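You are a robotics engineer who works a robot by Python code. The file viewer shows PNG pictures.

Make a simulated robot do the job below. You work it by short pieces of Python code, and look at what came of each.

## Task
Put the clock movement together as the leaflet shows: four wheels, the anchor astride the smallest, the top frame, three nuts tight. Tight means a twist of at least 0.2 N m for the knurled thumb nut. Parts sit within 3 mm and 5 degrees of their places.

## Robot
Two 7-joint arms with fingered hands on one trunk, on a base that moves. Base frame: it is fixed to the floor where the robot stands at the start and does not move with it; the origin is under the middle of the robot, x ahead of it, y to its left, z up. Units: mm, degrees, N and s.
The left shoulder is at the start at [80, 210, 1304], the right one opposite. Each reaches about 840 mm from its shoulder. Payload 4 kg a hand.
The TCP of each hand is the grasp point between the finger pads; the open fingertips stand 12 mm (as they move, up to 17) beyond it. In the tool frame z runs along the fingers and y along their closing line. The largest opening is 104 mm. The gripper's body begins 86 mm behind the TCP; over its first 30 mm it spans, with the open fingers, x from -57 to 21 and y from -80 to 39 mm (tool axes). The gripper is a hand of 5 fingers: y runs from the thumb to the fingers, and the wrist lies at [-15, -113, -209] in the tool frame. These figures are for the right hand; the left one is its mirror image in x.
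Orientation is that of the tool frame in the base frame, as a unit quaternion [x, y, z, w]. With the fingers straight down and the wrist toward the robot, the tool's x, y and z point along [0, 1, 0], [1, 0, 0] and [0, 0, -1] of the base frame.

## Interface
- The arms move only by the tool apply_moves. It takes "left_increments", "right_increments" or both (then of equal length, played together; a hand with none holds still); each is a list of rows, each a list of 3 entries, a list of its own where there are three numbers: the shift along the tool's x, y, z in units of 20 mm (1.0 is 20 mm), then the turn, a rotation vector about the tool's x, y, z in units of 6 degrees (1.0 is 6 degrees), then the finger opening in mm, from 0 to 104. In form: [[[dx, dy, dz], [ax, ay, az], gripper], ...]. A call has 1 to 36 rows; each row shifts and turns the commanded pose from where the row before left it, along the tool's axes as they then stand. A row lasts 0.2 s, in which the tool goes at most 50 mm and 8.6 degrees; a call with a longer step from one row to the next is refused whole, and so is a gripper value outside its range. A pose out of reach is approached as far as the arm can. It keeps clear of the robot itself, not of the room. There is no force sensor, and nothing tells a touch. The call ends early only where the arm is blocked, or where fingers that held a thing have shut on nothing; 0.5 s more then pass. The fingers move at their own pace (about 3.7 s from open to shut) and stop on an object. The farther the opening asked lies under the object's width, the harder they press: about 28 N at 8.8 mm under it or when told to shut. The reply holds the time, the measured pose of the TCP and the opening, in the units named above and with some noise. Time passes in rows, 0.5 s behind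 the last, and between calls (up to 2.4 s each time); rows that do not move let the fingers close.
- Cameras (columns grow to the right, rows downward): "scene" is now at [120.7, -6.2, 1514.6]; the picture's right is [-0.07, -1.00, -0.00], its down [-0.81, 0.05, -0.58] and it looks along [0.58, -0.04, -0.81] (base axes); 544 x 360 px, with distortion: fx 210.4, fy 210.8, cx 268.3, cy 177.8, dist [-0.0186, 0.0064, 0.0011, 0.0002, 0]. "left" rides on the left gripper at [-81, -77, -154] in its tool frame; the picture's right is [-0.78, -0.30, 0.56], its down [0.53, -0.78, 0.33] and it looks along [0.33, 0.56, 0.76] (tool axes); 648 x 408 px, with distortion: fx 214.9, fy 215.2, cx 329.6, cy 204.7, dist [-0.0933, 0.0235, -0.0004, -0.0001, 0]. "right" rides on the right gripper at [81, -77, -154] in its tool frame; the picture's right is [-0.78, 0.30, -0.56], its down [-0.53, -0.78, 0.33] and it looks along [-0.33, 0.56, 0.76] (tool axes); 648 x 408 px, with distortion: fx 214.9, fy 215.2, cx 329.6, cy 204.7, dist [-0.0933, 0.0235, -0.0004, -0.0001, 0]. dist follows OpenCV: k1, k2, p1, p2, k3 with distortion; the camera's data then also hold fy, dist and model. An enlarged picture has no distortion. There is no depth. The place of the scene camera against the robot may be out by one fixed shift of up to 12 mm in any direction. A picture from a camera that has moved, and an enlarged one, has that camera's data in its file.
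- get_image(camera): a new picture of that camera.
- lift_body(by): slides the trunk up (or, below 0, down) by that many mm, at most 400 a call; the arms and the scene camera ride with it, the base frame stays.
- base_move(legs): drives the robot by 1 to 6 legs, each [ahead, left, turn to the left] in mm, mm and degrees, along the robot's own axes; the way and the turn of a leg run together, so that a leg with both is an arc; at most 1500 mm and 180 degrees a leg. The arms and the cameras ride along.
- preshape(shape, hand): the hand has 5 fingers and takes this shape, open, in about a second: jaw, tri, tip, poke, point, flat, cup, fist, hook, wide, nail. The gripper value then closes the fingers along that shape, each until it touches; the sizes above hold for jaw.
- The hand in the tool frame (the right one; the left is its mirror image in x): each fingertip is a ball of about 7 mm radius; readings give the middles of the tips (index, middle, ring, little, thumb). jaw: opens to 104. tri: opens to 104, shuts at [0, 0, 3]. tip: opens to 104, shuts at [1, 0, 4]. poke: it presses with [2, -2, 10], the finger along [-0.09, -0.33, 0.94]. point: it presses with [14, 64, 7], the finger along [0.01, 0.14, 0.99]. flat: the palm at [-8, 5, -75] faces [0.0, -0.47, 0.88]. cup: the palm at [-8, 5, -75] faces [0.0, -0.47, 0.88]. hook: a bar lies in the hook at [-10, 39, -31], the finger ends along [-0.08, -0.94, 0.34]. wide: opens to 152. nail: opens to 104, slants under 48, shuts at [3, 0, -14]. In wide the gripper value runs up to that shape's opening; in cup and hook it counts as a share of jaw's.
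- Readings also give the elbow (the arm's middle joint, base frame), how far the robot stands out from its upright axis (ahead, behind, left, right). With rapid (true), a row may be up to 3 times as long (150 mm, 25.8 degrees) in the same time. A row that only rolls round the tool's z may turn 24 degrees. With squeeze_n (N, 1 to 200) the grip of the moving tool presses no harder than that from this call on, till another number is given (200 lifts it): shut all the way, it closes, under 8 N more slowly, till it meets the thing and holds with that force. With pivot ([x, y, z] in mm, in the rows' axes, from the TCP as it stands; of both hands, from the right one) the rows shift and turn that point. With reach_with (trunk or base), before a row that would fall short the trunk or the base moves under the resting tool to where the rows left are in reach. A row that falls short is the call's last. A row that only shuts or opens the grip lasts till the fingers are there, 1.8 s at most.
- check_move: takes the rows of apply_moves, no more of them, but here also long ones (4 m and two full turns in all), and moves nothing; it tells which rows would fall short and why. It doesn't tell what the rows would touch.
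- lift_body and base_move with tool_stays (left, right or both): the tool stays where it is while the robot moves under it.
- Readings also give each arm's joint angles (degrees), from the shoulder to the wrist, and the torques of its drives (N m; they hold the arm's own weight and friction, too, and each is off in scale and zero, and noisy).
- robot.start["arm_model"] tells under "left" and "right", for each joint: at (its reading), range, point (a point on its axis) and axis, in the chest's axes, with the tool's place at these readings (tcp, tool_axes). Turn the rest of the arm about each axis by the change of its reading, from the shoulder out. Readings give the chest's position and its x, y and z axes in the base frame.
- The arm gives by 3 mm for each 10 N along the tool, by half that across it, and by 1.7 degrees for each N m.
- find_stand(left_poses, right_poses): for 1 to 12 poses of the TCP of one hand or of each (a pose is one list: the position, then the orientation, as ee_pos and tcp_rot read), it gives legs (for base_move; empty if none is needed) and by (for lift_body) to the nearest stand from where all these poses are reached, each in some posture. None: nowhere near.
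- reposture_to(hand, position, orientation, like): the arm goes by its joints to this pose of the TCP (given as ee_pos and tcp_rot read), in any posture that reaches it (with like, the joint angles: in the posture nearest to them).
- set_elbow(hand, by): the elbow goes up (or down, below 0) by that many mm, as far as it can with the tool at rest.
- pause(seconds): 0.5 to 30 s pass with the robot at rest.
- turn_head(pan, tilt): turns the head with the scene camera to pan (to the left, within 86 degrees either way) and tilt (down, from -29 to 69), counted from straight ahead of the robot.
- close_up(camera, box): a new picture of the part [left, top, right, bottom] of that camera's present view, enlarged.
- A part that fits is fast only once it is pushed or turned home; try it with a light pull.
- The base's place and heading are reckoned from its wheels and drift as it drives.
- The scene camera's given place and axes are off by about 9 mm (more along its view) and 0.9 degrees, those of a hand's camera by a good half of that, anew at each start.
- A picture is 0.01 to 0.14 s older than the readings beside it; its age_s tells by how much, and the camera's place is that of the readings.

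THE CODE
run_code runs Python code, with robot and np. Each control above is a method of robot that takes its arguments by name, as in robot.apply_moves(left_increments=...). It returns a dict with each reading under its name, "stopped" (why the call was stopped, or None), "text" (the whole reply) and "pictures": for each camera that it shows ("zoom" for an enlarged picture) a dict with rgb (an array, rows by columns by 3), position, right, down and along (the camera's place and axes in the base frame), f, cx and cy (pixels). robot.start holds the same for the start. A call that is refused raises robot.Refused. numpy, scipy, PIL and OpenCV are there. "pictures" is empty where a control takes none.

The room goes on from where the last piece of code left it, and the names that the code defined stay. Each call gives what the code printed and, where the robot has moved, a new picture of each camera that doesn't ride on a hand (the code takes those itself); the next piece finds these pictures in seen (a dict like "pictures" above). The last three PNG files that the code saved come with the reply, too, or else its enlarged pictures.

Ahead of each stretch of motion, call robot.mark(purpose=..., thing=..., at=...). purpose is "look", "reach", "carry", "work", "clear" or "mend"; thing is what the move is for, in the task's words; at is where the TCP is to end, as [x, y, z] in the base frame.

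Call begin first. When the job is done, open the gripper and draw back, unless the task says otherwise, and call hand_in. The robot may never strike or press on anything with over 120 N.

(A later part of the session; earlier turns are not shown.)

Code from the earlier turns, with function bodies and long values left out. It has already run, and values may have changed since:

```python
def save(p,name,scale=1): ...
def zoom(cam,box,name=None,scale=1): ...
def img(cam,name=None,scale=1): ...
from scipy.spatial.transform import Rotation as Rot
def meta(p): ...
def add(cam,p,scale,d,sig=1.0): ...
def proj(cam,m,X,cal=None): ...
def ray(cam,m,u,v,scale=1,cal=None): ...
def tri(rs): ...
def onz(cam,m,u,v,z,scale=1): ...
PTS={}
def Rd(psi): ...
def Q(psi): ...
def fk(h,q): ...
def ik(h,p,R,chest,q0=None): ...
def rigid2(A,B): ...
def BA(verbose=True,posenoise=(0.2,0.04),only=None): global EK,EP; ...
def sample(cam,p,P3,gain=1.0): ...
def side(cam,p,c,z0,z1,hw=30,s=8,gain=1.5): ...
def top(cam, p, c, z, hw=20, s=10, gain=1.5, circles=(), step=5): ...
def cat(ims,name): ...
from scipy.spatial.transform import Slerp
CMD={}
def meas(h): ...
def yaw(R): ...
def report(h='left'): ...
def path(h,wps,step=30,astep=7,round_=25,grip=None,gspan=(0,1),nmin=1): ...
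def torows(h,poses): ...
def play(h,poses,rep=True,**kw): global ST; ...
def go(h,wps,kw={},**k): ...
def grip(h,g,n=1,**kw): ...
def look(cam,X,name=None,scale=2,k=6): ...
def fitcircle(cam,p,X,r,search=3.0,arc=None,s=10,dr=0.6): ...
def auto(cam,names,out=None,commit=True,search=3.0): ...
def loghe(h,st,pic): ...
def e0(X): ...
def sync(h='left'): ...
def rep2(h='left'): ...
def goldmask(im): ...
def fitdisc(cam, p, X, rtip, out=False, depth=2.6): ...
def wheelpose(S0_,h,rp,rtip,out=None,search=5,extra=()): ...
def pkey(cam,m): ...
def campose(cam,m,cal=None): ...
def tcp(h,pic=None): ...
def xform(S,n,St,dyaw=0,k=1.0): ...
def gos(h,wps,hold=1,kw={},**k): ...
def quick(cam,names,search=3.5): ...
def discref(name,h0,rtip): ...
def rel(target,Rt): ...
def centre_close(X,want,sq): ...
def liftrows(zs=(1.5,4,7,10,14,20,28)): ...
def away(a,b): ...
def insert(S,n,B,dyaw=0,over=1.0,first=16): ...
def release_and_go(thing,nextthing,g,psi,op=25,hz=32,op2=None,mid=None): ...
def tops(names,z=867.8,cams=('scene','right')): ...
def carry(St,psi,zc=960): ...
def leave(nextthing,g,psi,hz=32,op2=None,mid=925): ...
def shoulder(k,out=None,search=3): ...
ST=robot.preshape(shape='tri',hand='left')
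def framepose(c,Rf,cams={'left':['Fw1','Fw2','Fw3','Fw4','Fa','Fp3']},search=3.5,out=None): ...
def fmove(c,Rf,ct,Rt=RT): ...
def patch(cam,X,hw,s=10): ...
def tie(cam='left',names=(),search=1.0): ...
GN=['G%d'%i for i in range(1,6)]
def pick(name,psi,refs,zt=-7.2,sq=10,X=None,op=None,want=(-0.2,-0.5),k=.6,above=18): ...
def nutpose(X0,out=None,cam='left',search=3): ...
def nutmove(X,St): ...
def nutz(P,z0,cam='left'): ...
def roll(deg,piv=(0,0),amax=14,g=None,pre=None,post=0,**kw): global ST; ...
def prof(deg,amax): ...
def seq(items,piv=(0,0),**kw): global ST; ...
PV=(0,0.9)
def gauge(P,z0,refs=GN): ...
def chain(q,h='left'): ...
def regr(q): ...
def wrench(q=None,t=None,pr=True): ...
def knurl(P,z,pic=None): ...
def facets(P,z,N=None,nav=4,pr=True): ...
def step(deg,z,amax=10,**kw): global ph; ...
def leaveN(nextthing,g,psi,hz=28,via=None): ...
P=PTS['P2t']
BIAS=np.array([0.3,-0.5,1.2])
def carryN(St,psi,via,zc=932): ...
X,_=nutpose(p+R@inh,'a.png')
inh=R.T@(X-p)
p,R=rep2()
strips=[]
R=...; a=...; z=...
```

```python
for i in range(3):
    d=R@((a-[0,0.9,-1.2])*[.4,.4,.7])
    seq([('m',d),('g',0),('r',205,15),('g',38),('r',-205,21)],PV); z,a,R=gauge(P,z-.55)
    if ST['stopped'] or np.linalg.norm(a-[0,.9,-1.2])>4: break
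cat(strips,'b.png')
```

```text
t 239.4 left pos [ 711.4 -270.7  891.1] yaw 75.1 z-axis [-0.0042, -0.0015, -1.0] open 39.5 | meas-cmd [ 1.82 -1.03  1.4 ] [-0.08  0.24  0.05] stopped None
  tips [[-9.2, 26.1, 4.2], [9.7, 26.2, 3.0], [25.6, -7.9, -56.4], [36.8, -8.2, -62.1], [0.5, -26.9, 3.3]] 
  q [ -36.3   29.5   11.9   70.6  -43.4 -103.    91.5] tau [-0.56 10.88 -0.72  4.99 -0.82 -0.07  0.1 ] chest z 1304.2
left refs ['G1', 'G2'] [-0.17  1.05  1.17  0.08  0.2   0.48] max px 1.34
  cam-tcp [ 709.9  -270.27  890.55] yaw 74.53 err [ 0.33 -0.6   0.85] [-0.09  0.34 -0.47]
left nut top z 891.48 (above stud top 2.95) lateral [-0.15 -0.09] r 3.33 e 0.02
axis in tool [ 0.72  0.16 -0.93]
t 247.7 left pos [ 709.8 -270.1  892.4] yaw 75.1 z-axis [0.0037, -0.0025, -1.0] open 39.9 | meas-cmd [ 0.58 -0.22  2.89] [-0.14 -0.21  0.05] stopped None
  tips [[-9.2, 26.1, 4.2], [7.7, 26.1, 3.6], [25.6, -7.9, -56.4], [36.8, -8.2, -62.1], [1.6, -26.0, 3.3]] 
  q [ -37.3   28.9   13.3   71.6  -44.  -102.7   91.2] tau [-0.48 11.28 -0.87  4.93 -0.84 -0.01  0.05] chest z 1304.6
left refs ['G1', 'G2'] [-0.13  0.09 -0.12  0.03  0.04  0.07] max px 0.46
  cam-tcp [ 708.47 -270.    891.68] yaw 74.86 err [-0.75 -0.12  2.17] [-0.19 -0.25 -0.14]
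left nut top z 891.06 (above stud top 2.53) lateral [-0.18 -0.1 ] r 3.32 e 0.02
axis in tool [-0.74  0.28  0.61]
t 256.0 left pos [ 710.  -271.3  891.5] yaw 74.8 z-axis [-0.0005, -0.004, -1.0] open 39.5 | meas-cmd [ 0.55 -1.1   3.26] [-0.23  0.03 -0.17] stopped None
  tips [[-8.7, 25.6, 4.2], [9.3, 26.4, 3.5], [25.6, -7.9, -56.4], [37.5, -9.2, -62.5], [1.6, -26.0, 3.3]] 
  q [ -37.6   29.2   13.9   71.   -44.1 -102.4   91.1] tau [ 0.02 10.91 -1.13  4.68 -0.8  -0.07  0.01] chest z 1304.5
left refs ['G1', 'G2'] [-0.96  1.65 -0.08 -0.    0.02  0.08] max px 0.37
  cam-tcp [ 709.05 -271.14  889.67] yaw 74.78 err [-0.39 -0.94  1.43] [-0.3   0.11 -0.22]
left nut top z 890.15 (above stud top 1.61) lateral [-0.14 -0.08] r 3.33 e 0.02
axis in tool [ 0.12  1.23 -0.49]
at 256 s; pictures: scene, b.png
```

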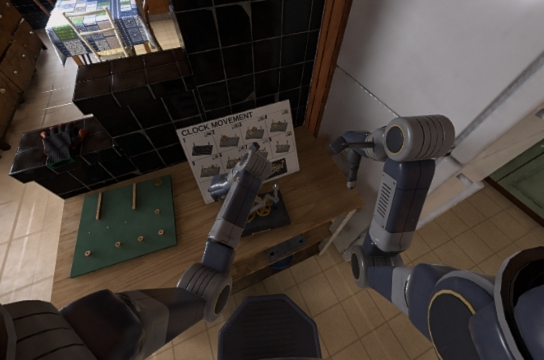

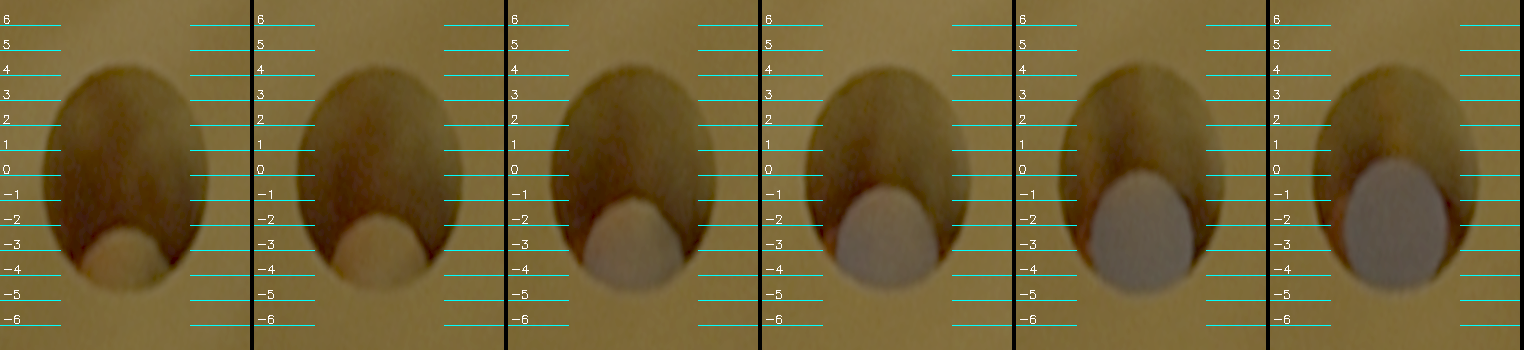

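```python
d=R@((a-[0,0.9,-1.4])*[.4,.4,.7])
seq([('m',d),('g',0),('r',140,13)],PV,squeeze_n=22); rep2(); w=wrench(); ph=facets(P,890.1,24)
look('left',P+[0,0,2],'a.png',k=6);
```

```text
t 260.4 left pos [ 714.3 -268.6  889.3] yaw -64.5 z-axis [0.0115, -0.0056, -0.9999] open 17.7 | meas-cmd [ 5.01 -0.22  1.7 ] [-0.32 -0.66  0.54] stopped None
  tips [[-7.2, 18.2, 4.1], [9.2, 14.0, 2.9], [25.1, -5.5, -66.0], [37.2, -6.3, -71.1], [-3.3, -17.0, 1.9]] 
  q [ -6.8  21.6  12.4  80.9  30.5 -88.  -68.3] tau [-0.7   9.31 -0.97  5.12  1.03 -1.12  0.08] chest z 1304.6
  cam-tcp [ 710.24 -268.7   889.09] yaw -64.66 err [ 0.96 -0.32  1.49] [-0.27 -0.71  0.34]
hand exerts F [-5.84  0.28  2.03] M [-0.03  0.04 -0.25] sd Mz 0.062
facet phase 7.39 of 15.00, amp 0.025
at 260 s; pictures: scene, a.png
```

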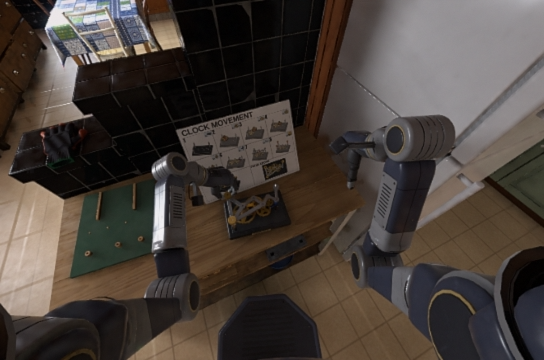

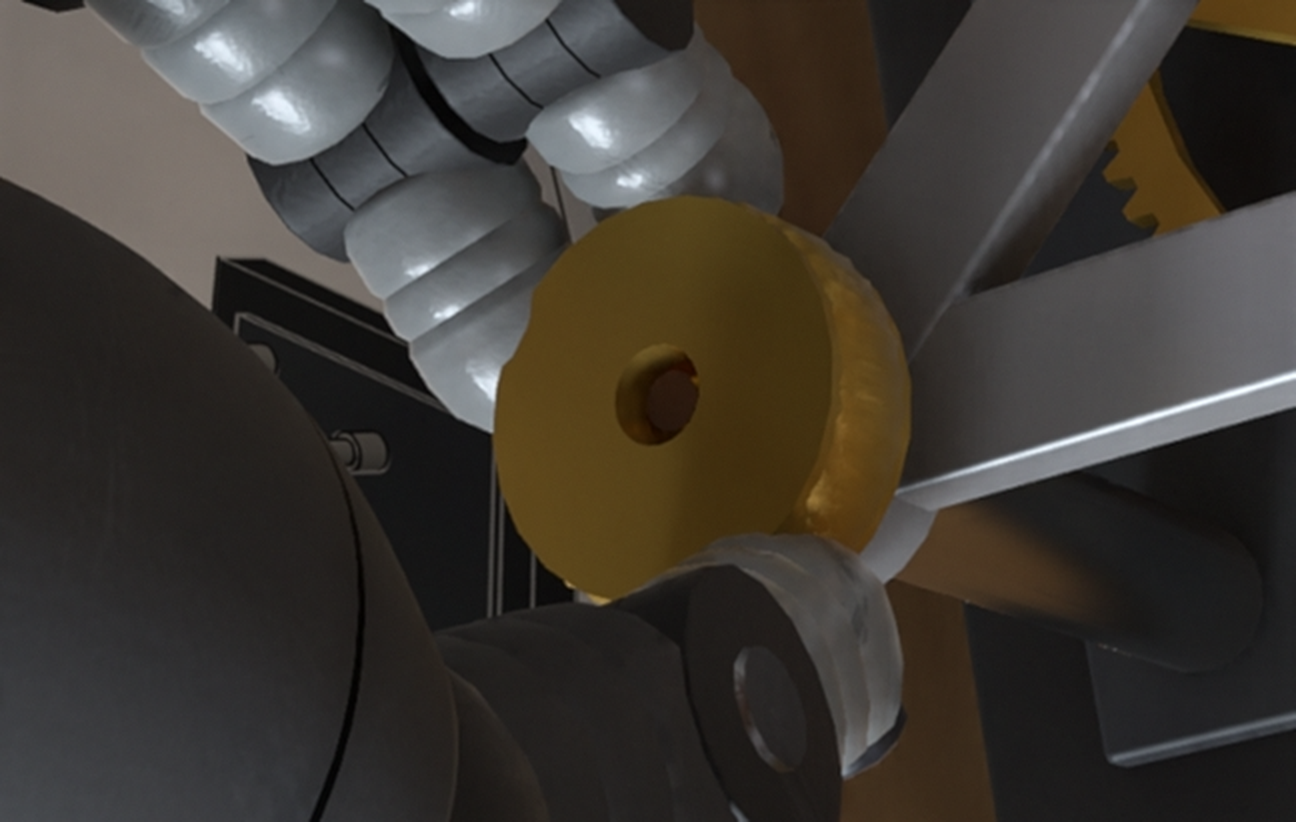

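```python
step(22,890.1,amax=6,squeeze_n=26)
look('left',P+[0,0,2],'a.png',k=6);
```

```text
t 261.9 left pos [ 713.5 -269.   889.2] yaw -86.6 z-axis [0.0123, -0.0096, -0.9999] open 16.8 | meas-cmd [ 3.88 -0.7   1.6 ] [-0.55 -0.7   0.44] stopped None
  tips [[-8.0, 18.7, 5.1], [9.5, 13.1, 3.2], [25.1, -5.5, -66.0], [37.2, -6.3, -71.1], [-2.7, -16.4, 2.2]] 
  q [ -4.2  29.9  11.2  69.5  32.5 -98.8 -88. ] tau [-1.03  9.39 -0.52  4.66  0.51 -0.97 -0.05] chest z 1303.7
  cam-tcp [ 711.59 -268.51  889.25] yaw -86.68 err [ 1.97 -0.21  1.65] [-0.68 -0.66  0.32]
hand exerts F [-3.85  0.86 -1.09] M [ 0.03 -0.01 -0.28] sd Mz 0.060
facet phase 10.23 of 15.00, amp 0.041
   hand turned 22 nut lag (mod 15) 9.8
at 262 s; pictures: scene, a.png
```

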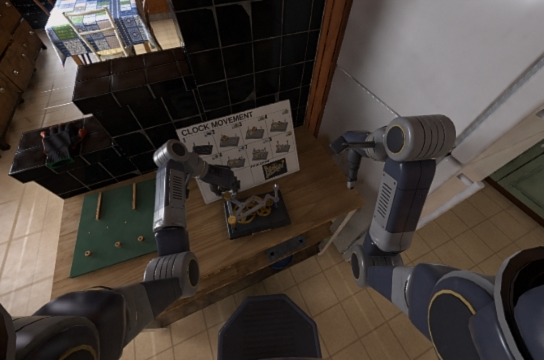

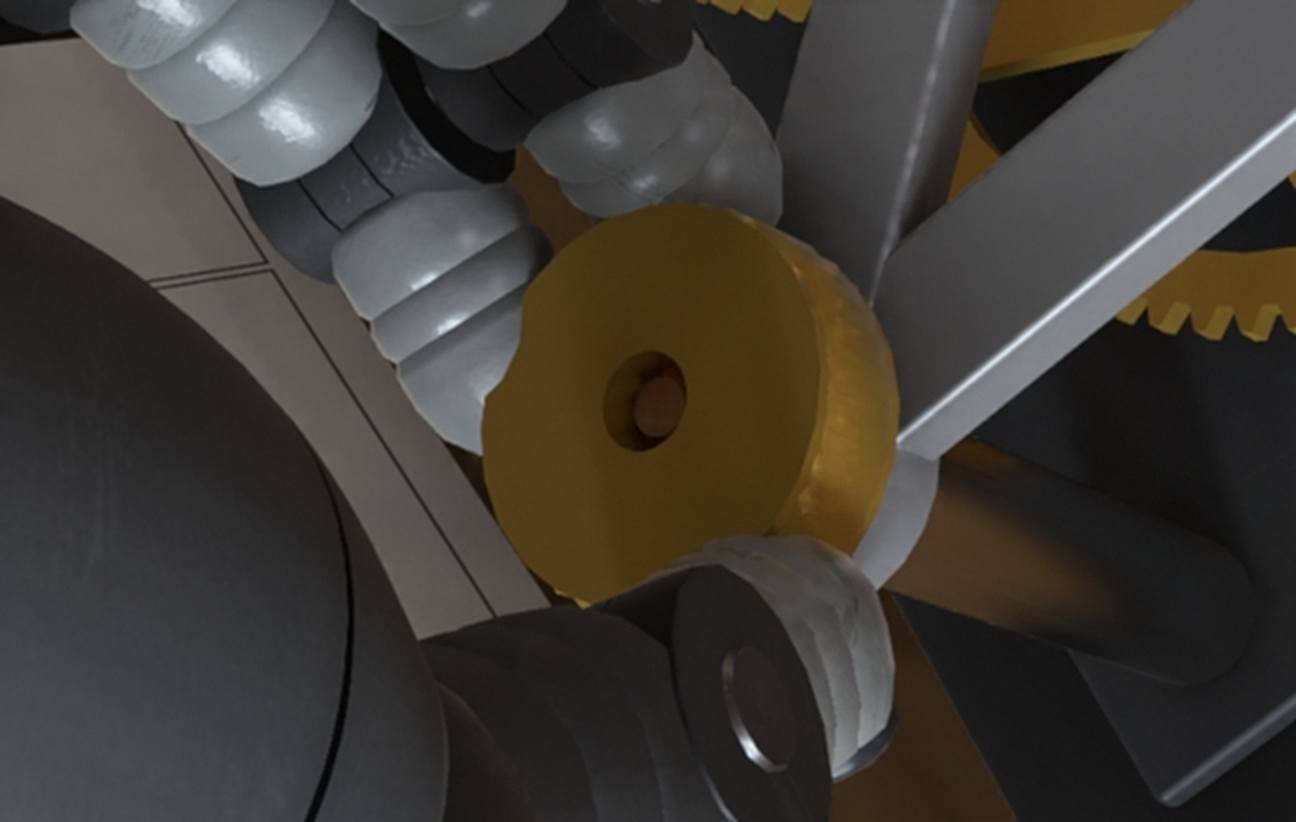

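```python
step(20,890.1,amax=6,squeeze_n=40)
look('left',P+[0,0,2],'a.png',k=6);
```

```text
t 263.5 left pos [ 711.9 -275.9  888.8] yaw -107.3 z-axis [0.0069, -0.0213, -0.9998] open 8.6 | meas-cmd [ 1.97 -7.57  1.2 ] [-1.22 -0.4  -0.25] stopped None
  tips [[-8.6, 11.5, 3.6], [8.4, 10.3, 2.6], [25.1, -5.5, -66.0], [37.2, -6.3, -71.1], [11.3, 5.5, -6.0]] 
  q [  -2.2   37.3    6.1   57.7   33.4 -105.9 -104.4] tau [ 5.72 11.28  1.24  5.29 -2.34 -1.33  0.14] chest z 1302.6
  cam-tcp [ 709.87 -277.24  888.44] yaw -107.31 err [-0.06 -8.91  0.83] [-1.18 -0.51 -0.31]
hand exerts F [-3.02 15.63  0.48] M [-0.02 -0.02 -0.04] sd Mz 0.060
facet phase 8.41 of 15.00, amp 0.043
   hand turned 20 nut lag (mod 15) 3.2
at 263 s; pictures: scene, a.png
```

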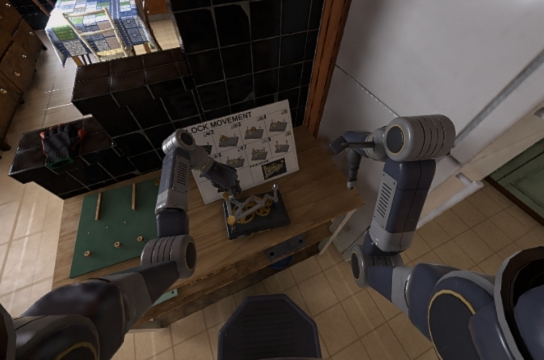

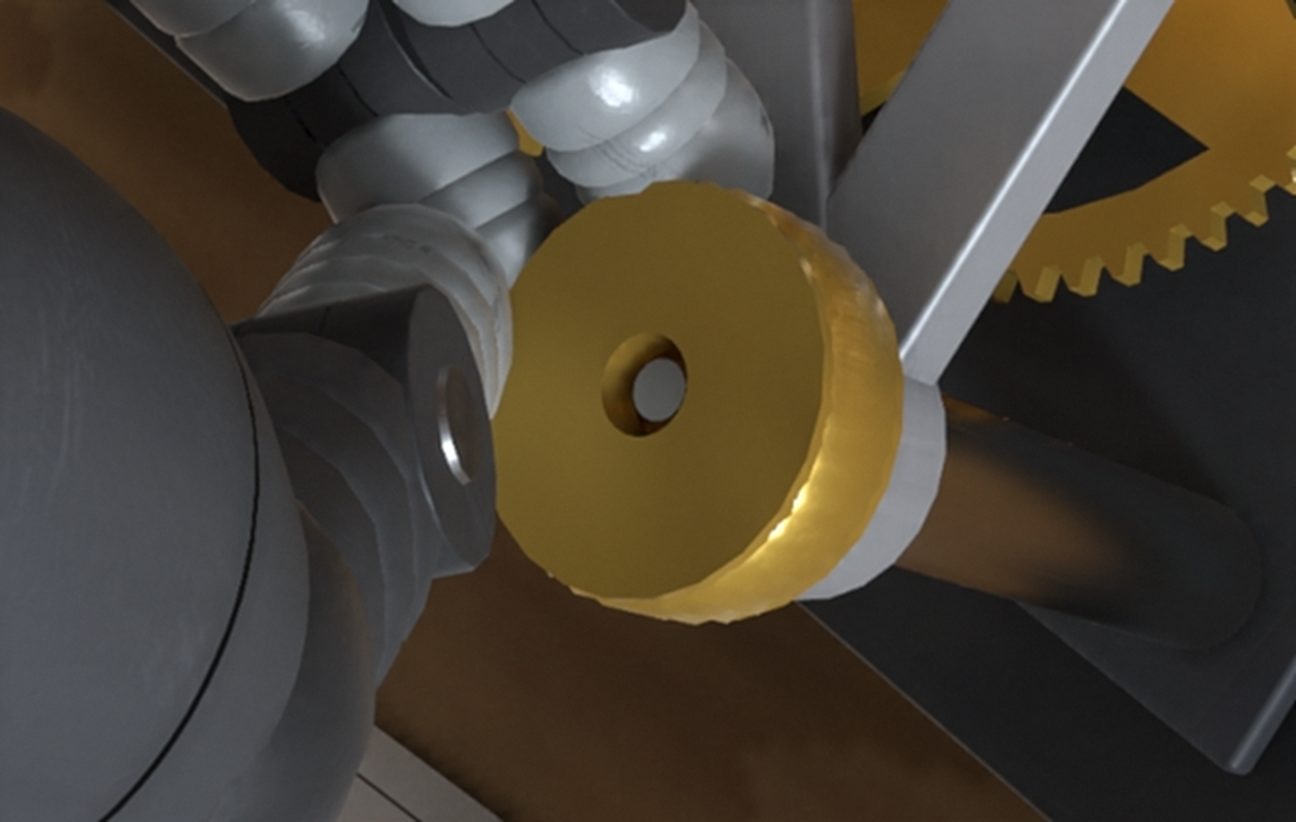

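```python
robot.mark(purpose='mend',thing='second nut',at=[*P[:2],888])
p,R=CMD['left']
play('left',[(p+[0,0,z_],R,40) for z_ in (2,5,9,12,13)]+[(p+[0,0,13],R,40)]*2,squeeze_n=20); wrench()
look('left',P+[0,0,2],'a.png',k=4);
```

```text
t 265.0 left pos [ 711.8 -267.4  902. ] yaw -107.1 z-axis [0.0008, -0.0082, -1.0] open 40.8 | meas-cmd [1.87 0.93 1.4 ] [-0.47 -0.05 -0.14] stopped None
  tips [[-9.0, 28.1, 3.4], [8.4, 27.0, 3.6], [25.0, -7.4, -55.6], [36.1, -7.4, -61.7], [-0.3, -28.2, 2.7]] 
  q [  -2.    37.8    6.2   59.6   33.  -108.4 -102.9] tau [-0.56 13.19 -0.2   4.82  0.76 -0.11  0.03] chest z 1303.7
hand exerts F [ 0.1  -0.29 -0.65] M [ 0.02  0.02 -0.06] sd Mz 0.059
at 265 s; pictures: scene, a.png
```

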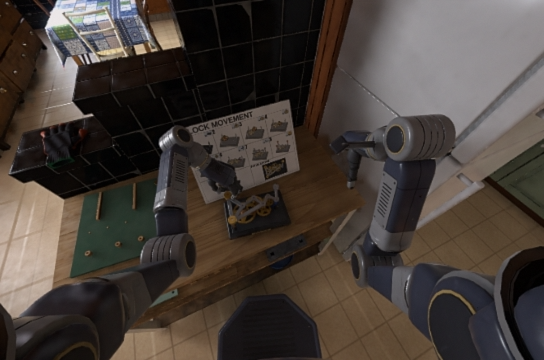

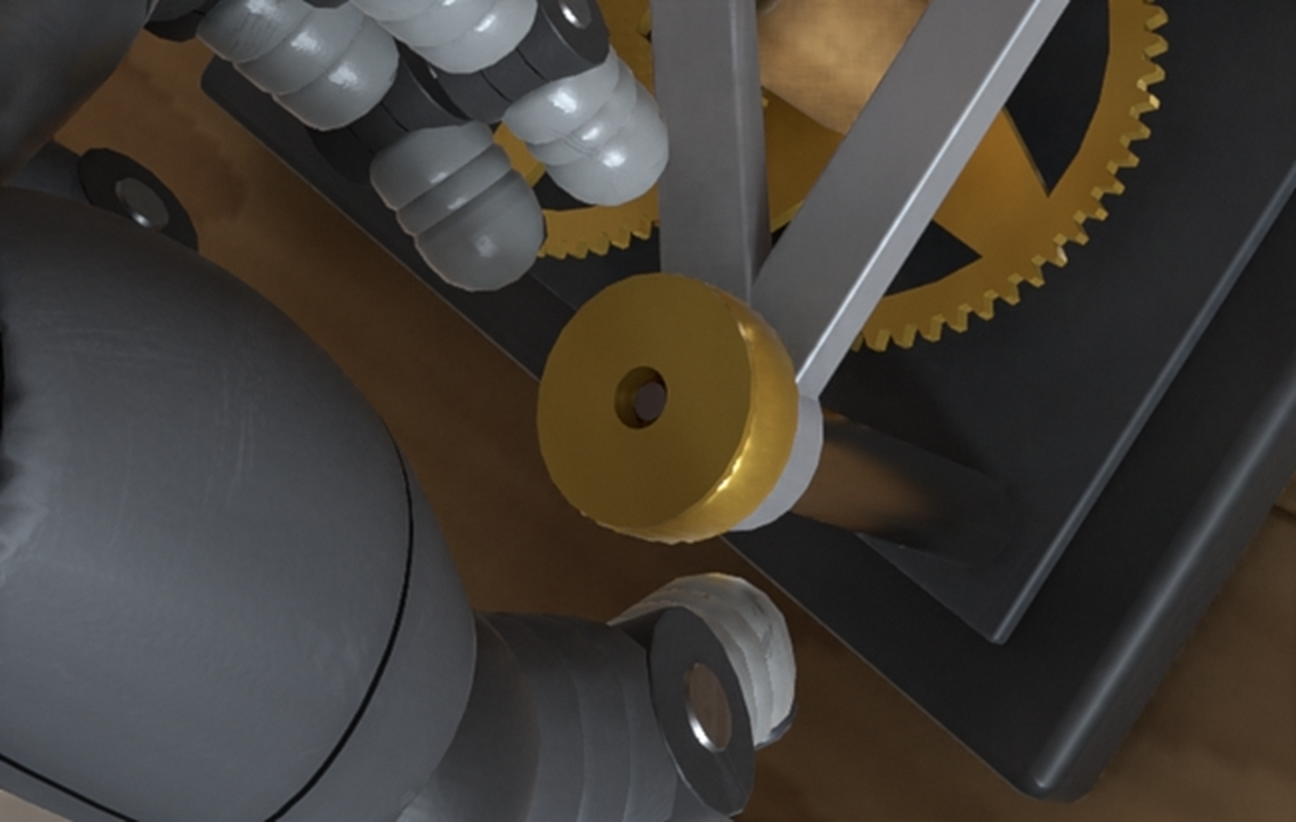

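```python
e=np.array([*P[:2],890.2-2.4])-Rd(-15)@[0,.9,0]-[0.3,0,1.4]
gos('left',[(e+[0,0,10],Rd(-45)),(e,Rd(-15))],step=8,astep=8.4,round_=6,hold=0); wrench()
strips=[]; z,a,R=gauge(P,890.2); ph=facets(P,z,24); cat(strips,'b.png')
```

```text
t 268.2 left pos [ 708.5 -270.7  887. ] yaw -15.1 z-axis [-0.0039, -0.008, -1.0] open 40.8 | meas-cmd [ 0.41 -1.01  0.6 ] [-0.46  0.22 -0.11] stopped None
  tips [[-9.0, 28.1, 3.4], [8.4, 27.0, 3.6], [25.0, -7.4, -55.6], [36.1, -7.4, -61.7], [-0.3, -28.2, 2.7]] 
  q [-20.4   8.9  12.6  95.8   4.  -67.8  -8.7] tau [-0.86  7.39 -0.66  6.11  0.04  0.72  0.08] chest z 1303.8
hand exerts F [-0.82 -0.21  0.28] M [ 0.09 -0.02  0.07] sd Mz 0.063
left refs ['G1', 'G2', 'G3', 'G4', 'G5'] [-0.09  0.02 -0.73  0.03  0.06  0.06] max px 0.41
  cam-tcp [ 707.   -270.89  887.27] yaw -15.07 err [-1.09 -1.2   0.87] [-0.49  0.14 -0.07]
left nut top z 890.51 (above stud top 1.98) lateral [ 0.13 -0.23] r 3.31 e 0.02
axis in tool [ 1.49  1.92 -3.25]
facet phase 9.54 of 15.00, amp 0.032
at 268 s; pictures: scene, b.png
```

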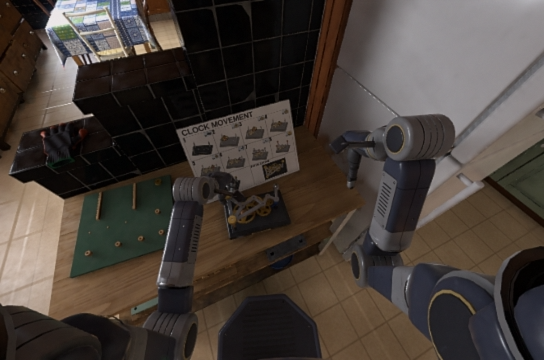

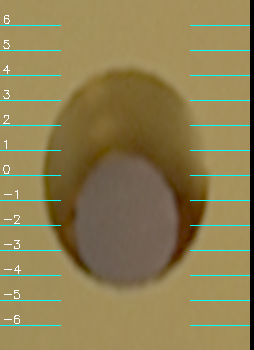

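```python
robot.mark(purpose='work',thing='second nut',at=[*P[:2],888])
d=R@((a-[0.3,0.9,-2.6])*[.8,.8,.8])
seq([('m',d),('g',0),('r',25,6)],PV,squeeze_n=25); rep2(); w=wrench(); p1=facets(P,890.3,24); print('nut turned (mod 15)',(ph-p1)%15); ph=p1
look('left',P+[0,0,2],'a.png',k=6);
```

```text
t 271.6 left pos [ 709.3 -269.3  888.1] yaw -40.2 z-axis [-0.0011, -0.0071, -1.0] open 16.8 | meas-cmd [-0.01 -0.67  1.19] [-0.41  0.06 -0.2 ] stopped None
  tips [[-10.5, 14.7, 4.5], [9.3, 16.1, 2.3], [24.9, -3.8, -66.2], [36.6, -5.0, -71.1], [-4.8, -16.5, 1.6]] 
  q [-12.9  13.7  13.8  90.4  21.8 -75.8 -42.3] tau [ 1.05  9.29  0.07  5.86  0.2   0.57 -0.19] chest z 1302.5
  cam-tcp [ 708.21 -269.54  886.74] yaw -40.07 err [-1.1  -0.91 -0.17] [-0.4  -0.01 -0.07]
hand exerts F [-0.07  2.47  0.71] M [-0.08  0.04 -0.27] sd Mz 0.062
facet phase 7.48 of 15.00, amp 0.037
nut turned (mod 15) 2.054594537146998
at 272 s; pictures: scene, a.png
```

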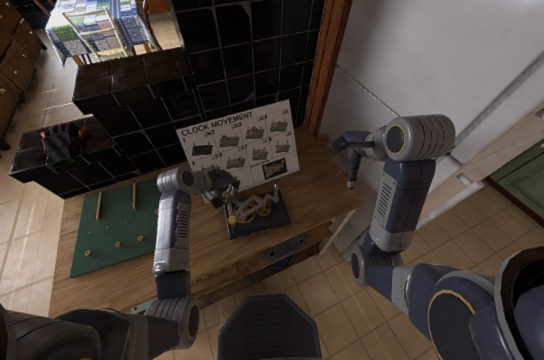

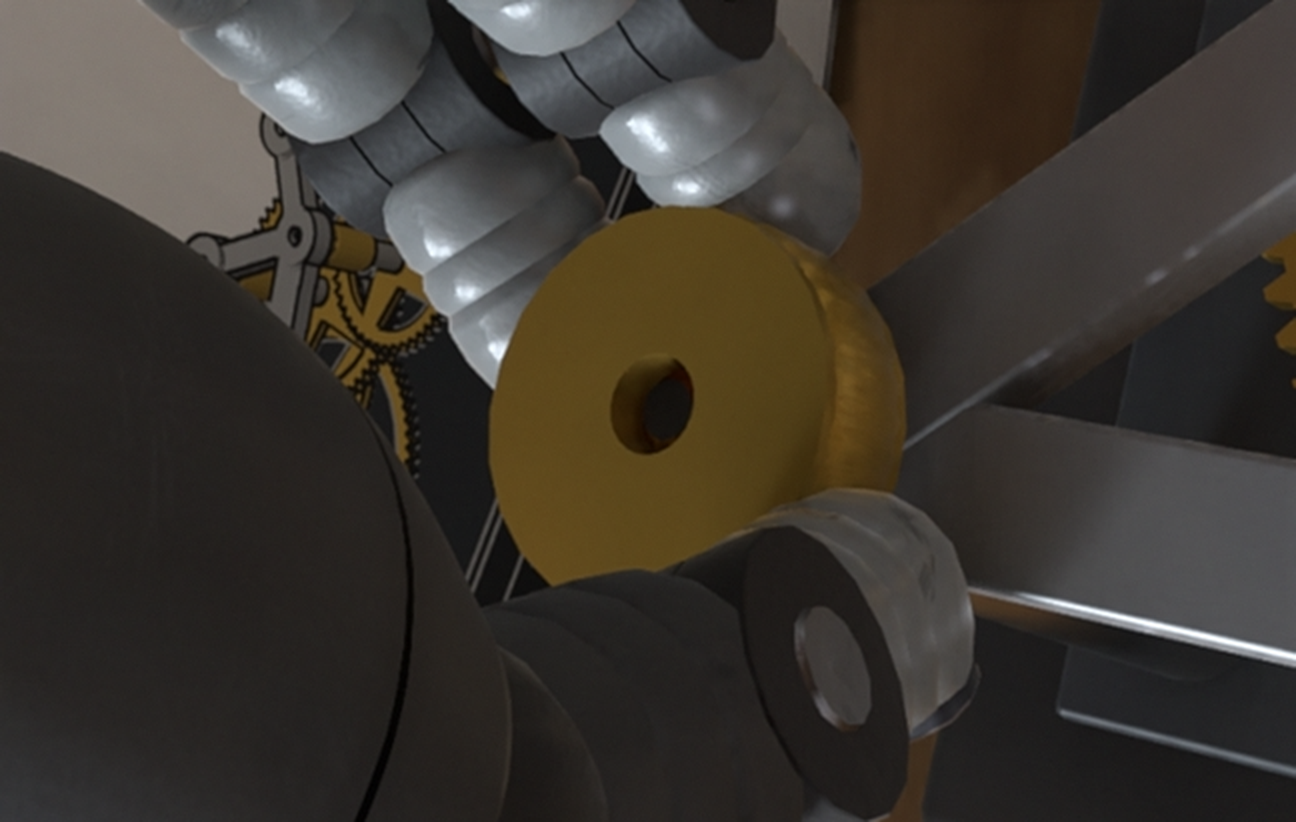

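```python
step(10,890.3,amax=4)
look('left',P+[0,0,2],'a.png',k=6);
```

```text
t 272.7 left pos [ 710.7 -268.5  889.3] yaw -49.8 z-axis [-0.0029, -0.0096, -1.0] open 16.3 | meas-cmd [1.28 0.02 2.39] [-0.55  0.17  0.24] stopped None
  tips [[-8.9, 17.0, 3.4], [8.7, 15.9, 3.5], [24.9, -3.8, -66.2], [36.6, -5.0, -71.1], [1.4, -16.5, 1.6]] 
  q [-10.2  16.9  13.7  86.7  26.2 -80.9 -53.2] tau [-0.19  8.96 -0.97  5.45  0.82 -0.19 -0.14] chest z 1302.5
  cam-tcp [ 708.62 -267.88  887.45] yaw -49.87 err [-0.8   0.64  0.54] [-0.48  0.11  0.13]
hand exerts F [-2.48  0.33  0.78] M [-0.05  0.03 -0.35] sd Mz 0.062
facet phase 5.99 of 15.00, amp 0.031
   hand turned 10 nut lag (mod 15) 8.5
at 273 s; pictures: scene, a.png
```

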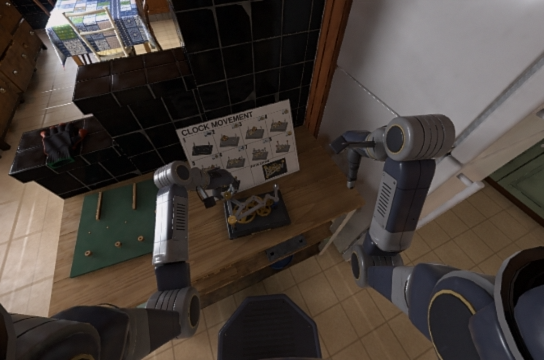

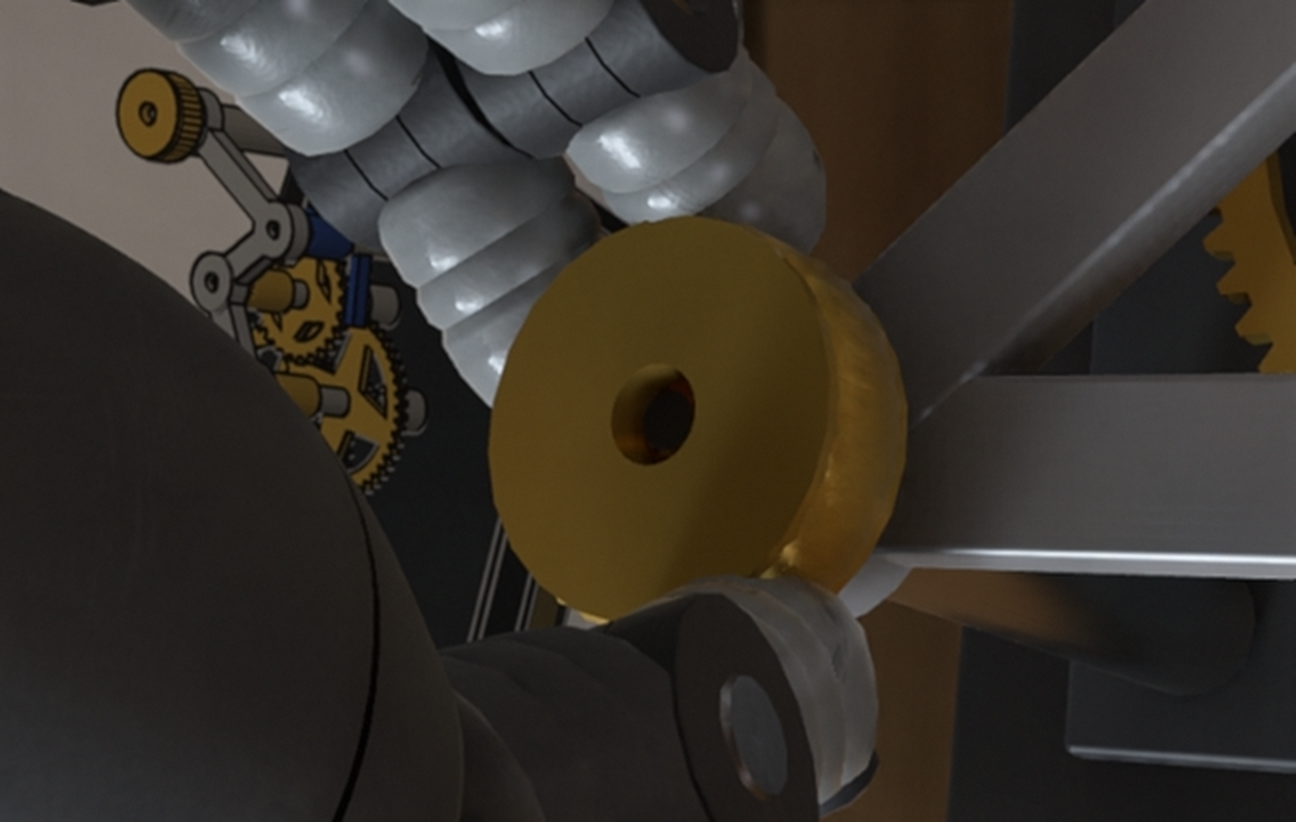

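```python
step(10,890.3,amax=4)
look('left',P+[0,0,2],'a.png',k=6);
```

```text
t 273.9 left pos [ 714.3 -267.5  888.2] yaw -59.8 z-axis [0.0035, -0.0053, -1.0] open 16.2 | meas-cmd [4.75 0.93 1.29] [-0.3  -0.2   0.16] stopped None
  tips [[-8.9, 17.0, 3.4], [8.2, 13.3, 2.5], [24.9, -3.8, -66.2], [36.6, -5.0, -71.1], [10.0, -11.6, 0.0]] 
  q [ -7.8  20.3  13.   82.6  29.2 -85.8 -63.7] tau [-0.48  8.41 -1.37  5.06  1.03 -1.48  0.22] chest z 1302.7
  cam-tcp [ 712.08 -268.81  887.44] yaw -59.81 err [ 2.53 -0.38  0.53] [-0.33 -0.2   0.19]
hand exerts F [-8.01  0.22  2.45] M [-0.02  0.05 -0.14] sd Mz 0.062
facet phase 5.58 of 15.00, amp 0.037
   hand turned 10 nut lag (mod 15) 9.6
at 274 s; pictures: scene, a.png
```

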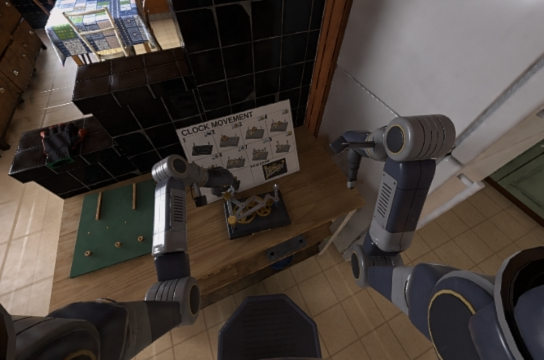

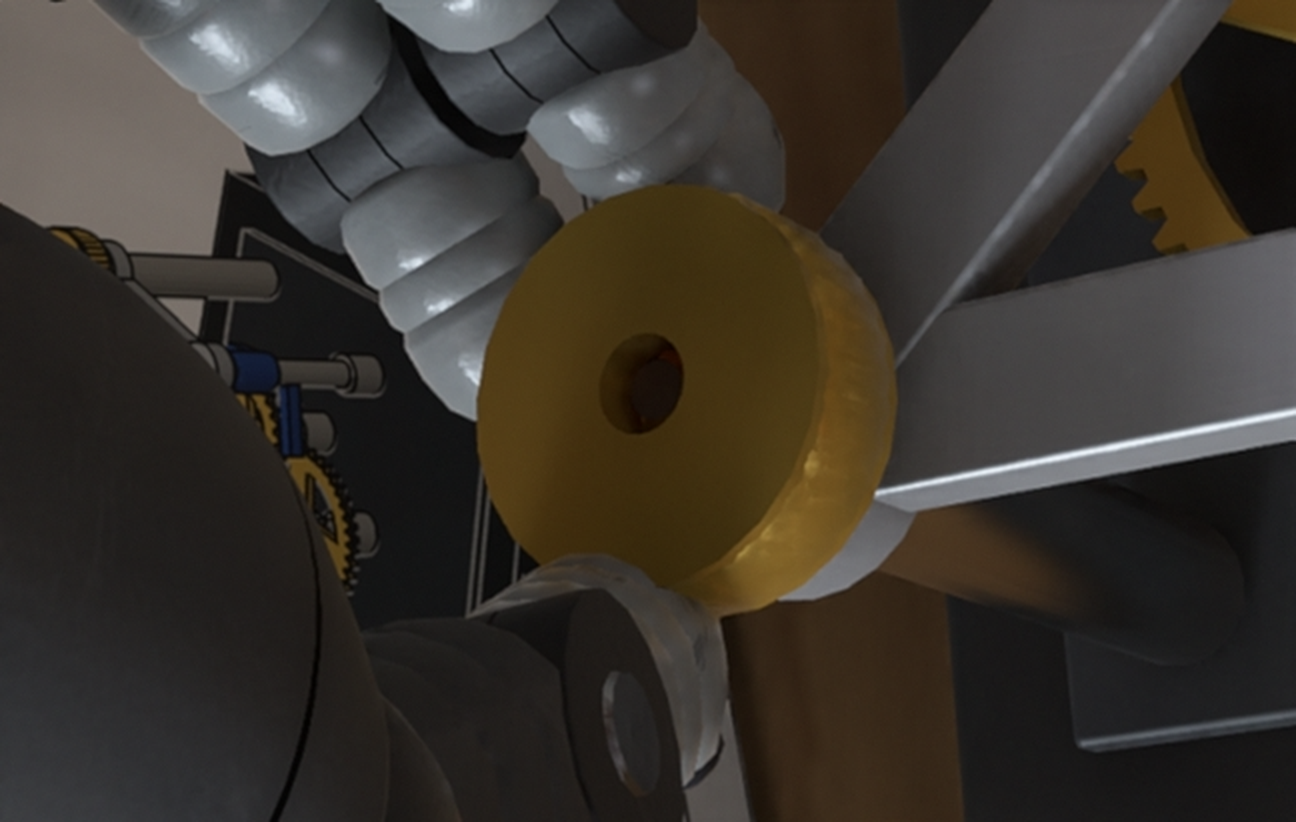

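```python
robot.mark(purpose='clear',thing='second nut',at=(CMD['left'][0]+[0,0,40]).tolist())
grip('left',39,squeeze_n=12); wrench(); print(ST['left_opening']); facets(P,890.3,24)
assert ST['left_opening']>34
gC=PTS['nutC']+[0,0,-1.0]-Rd(22)@[0,.9,0]
leaveN('third nut',gC,22,via=[700,-110,930])
quick('left',['nutC','K2','K4']); rep2()
quick('scene',GN); look('scene',PTS['B3']+[0,0,30],'a.png'); look('left',PTS['nutC'],'b.png',k=2.5);
```

```text
t 275.4 left pos [ 709.1 -267.6  887.8] yaw -60.2 z-axis [-0.0009, -0.0044, -1.0] open 39.3 | meas-cmd [-0.45  0.83  0.89] [-0.25  0.05 -0.2 ] stopped None
  tips [[-8.4, 27.1, 4.0], [8.2, 27.6, 3.9], [25.0, -5.7, -57.0], [36.6, -8.0, -63.5], [1.1, -27.0, 3.3]] 
  q [ -7.7  20.2  12.9  82.6  29.3 -86.3 -63.8] tau [-0.23 10.05 -0.3   5.32  0.75  0.37  0.1 ] chest z 1303.7
hand exerts F [-0.1  -0.1  -0.36] M [-0.04  0.02  0.02] sd Mz 0.061
39.3
facet phase 5.88 of 15.00, amp 0.047
t 280.0 left pos [845.9  37.3 829.8] yaw 21.9 z-axis [-0.0017, -0.0061, -1.0] open 39.2 | meas-cmd [ 4.91 -0.44 -1.96] [-0.35  0.1  -0.14] stopped None
  tips [[-8.4, 27.1, 4.0], [8.2, 27.6, 3.9], [25.0, -7.6, -55.7], [35.9, -9.1, -62.0], [1.5, -28.0, 2.9]] 
  q [ 11.6  41.7  27.2  42.4 -10.  -45.1 -12.4] tau [-0.15 13.86 -1.54  6.57  0.1   0.83  0.08] chest z 1304.0
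left refs ['nutC'] [-0.49  1.06 -0.12 -0.04 -0.02  0.01] max px 0.06
  cam-tcp [843.4   36.76 829.56] yaw 21.83 err [ 2.41 -0.98 -2.2 ] [-0.41  0.17 -0.17]
scene refs ['G1', 'G2', 'G3', 'G4', 'G5'] [ 0.08 -0.01  0.06  0.    0.01 -0.03] max px 0.44
at 280 s; pictures: scene, a.png, b.png
```

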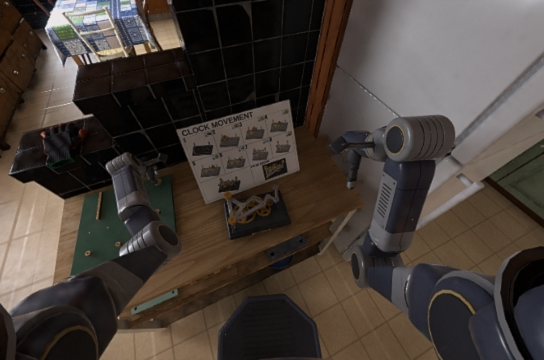

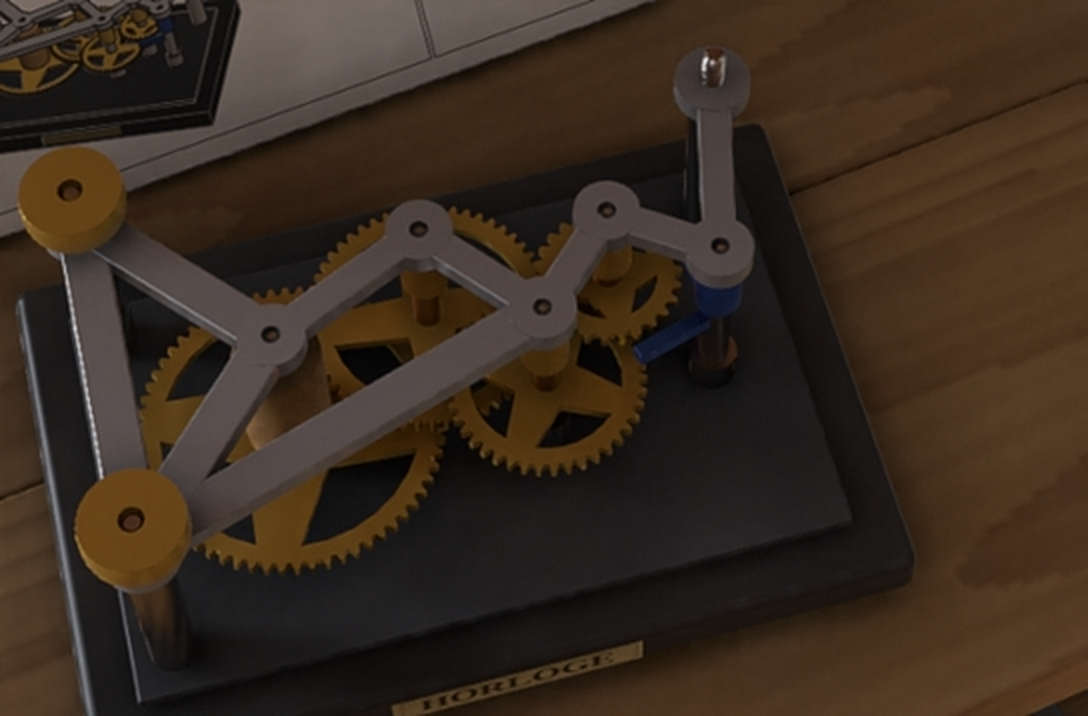

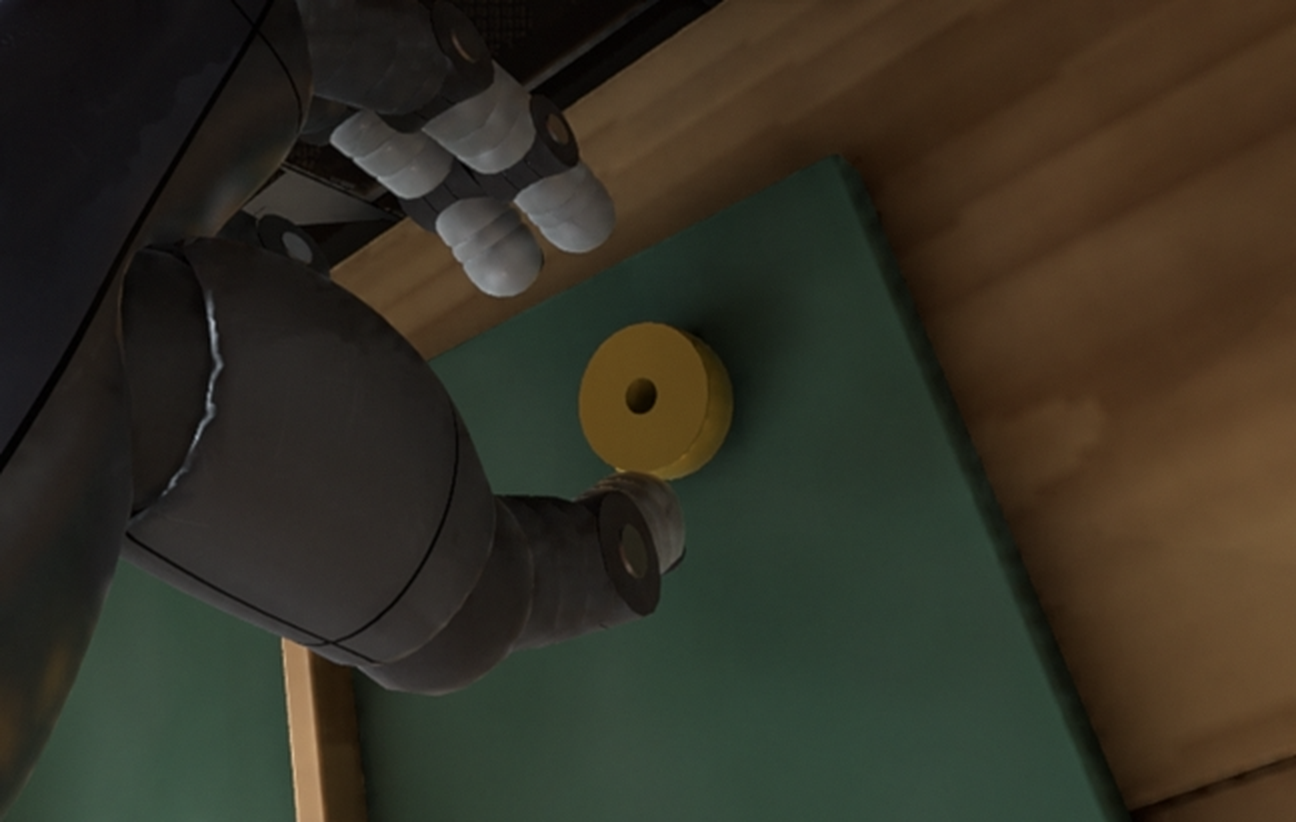

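```python
pick('nutC',22,['nutC'],zt=-1.0,sq=8,want=(0,.9),k=.3)
p,R=rep2(); X,_=nutpose(PTS['nutC']); inh=R.T@(X-p); print(inh); assert np.linalg.norm(inh-[0,1,-1])<3 and ST['left_opening']>15
P=PTS['P3t']; BIAS=np.array([0.0,-0.7,1.0])
robot.mark(purpose='carry',thing='third nut',at=[*P[:2],891])
carryN(P+[0,0,21],48,[690,-120,928],zc=928)
quick('left',GN); p,R=rep2(); print('expected',p+R@inh-P)
X,_=nutpose(p+R@inh,'a.png'); print(X-P); look('left',X,'b.png',k=2.2);
```

```text
left refs ['nutC'] [-1.62  0.12 -0.03 -0.01 -0.04  0.01] max px 0.07
  cam-tcp [840.56  36.57 803.04] yaw 21.86 err [ 0.3  -1.46 -1.38] [-0.37  0.08 -0.14]
axis in tool [ 0.91  1.72 -1.73]
t 283.9 left pos [842.3  39.1 804.2] yaw 21.9 z-axis [-0.0017, -0.0061, -1.0] open 21.3 | meas-cmd [ 1.61 -0.09 -0.95] [-0.35  0.1  -0.14] stopped None
  tips [[-8.2, 17.8, 2.9], [8.6, 15.7, 4.6], [24.9, -6.6, -61.2], [35.7, -8.3, -67.1], [-0.6, -16.9, 3.8]] 
  q [ 13.1  41.8  27.1  37.   -9.8 -40.  -13. ] tau [ 0.11 14.24 -1.29  5.89  0.07  0.68  0.07] chest z 1304.0
  cam-tcp [841.6   37.58 802.51] yaw 21.78 err [ 0.91 -1.61 -2.63] [-0.44  0.14 -0.22]
nut hole [842.94  37.06 804.76] 3.28 0.03 rim [842.8   36.75 804.76] 13.581 0.09
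[-1.    1.04 -2.25]
t 290.1 left pos [ 741.8 -440.3  909.7] yaw 47.8 z-axis [-0.004, -0.0049, -1.0] open 21.5 | meas-cmd [-0.29  1.47  3.42] [-0.28  0.23 -0.2 ] stopped None
  tips [[-8.2, 17.8, 2.9], [8.6, 15.7, 4.6], [25.1, -4.8, -65.4], [36.5, -5.9, -70.1], [-0.6, -16.9, 3.8]] 
  q [-48.5  44.1  10.5  51.4 -44.1 -92.3  85. ] tau [ 0.19 14.2  -1.14  5.79 -0.86  0.13 -0.01] chest z 1303.2
left refs ['G5'] [-0.21  1.28 -0.36 -0.05 -0.01  0.  ] max px 0.07
  cam-tcp [ 740.56 -440.21  907.56] yaw 47.94 err [-1.53  1.57  1.28] [-0.22  0.09 -0.06]
expected [-1.53  2.27 21.28]
nut hole [ 741.8  -440.07  909.81] 3.29 0.01 rim [ 741.83 -440.41  909.81] 13.551 0.07
[-1.72  2.3  21.28]
at 290 s; pictures: scene, a.png, b.png
```

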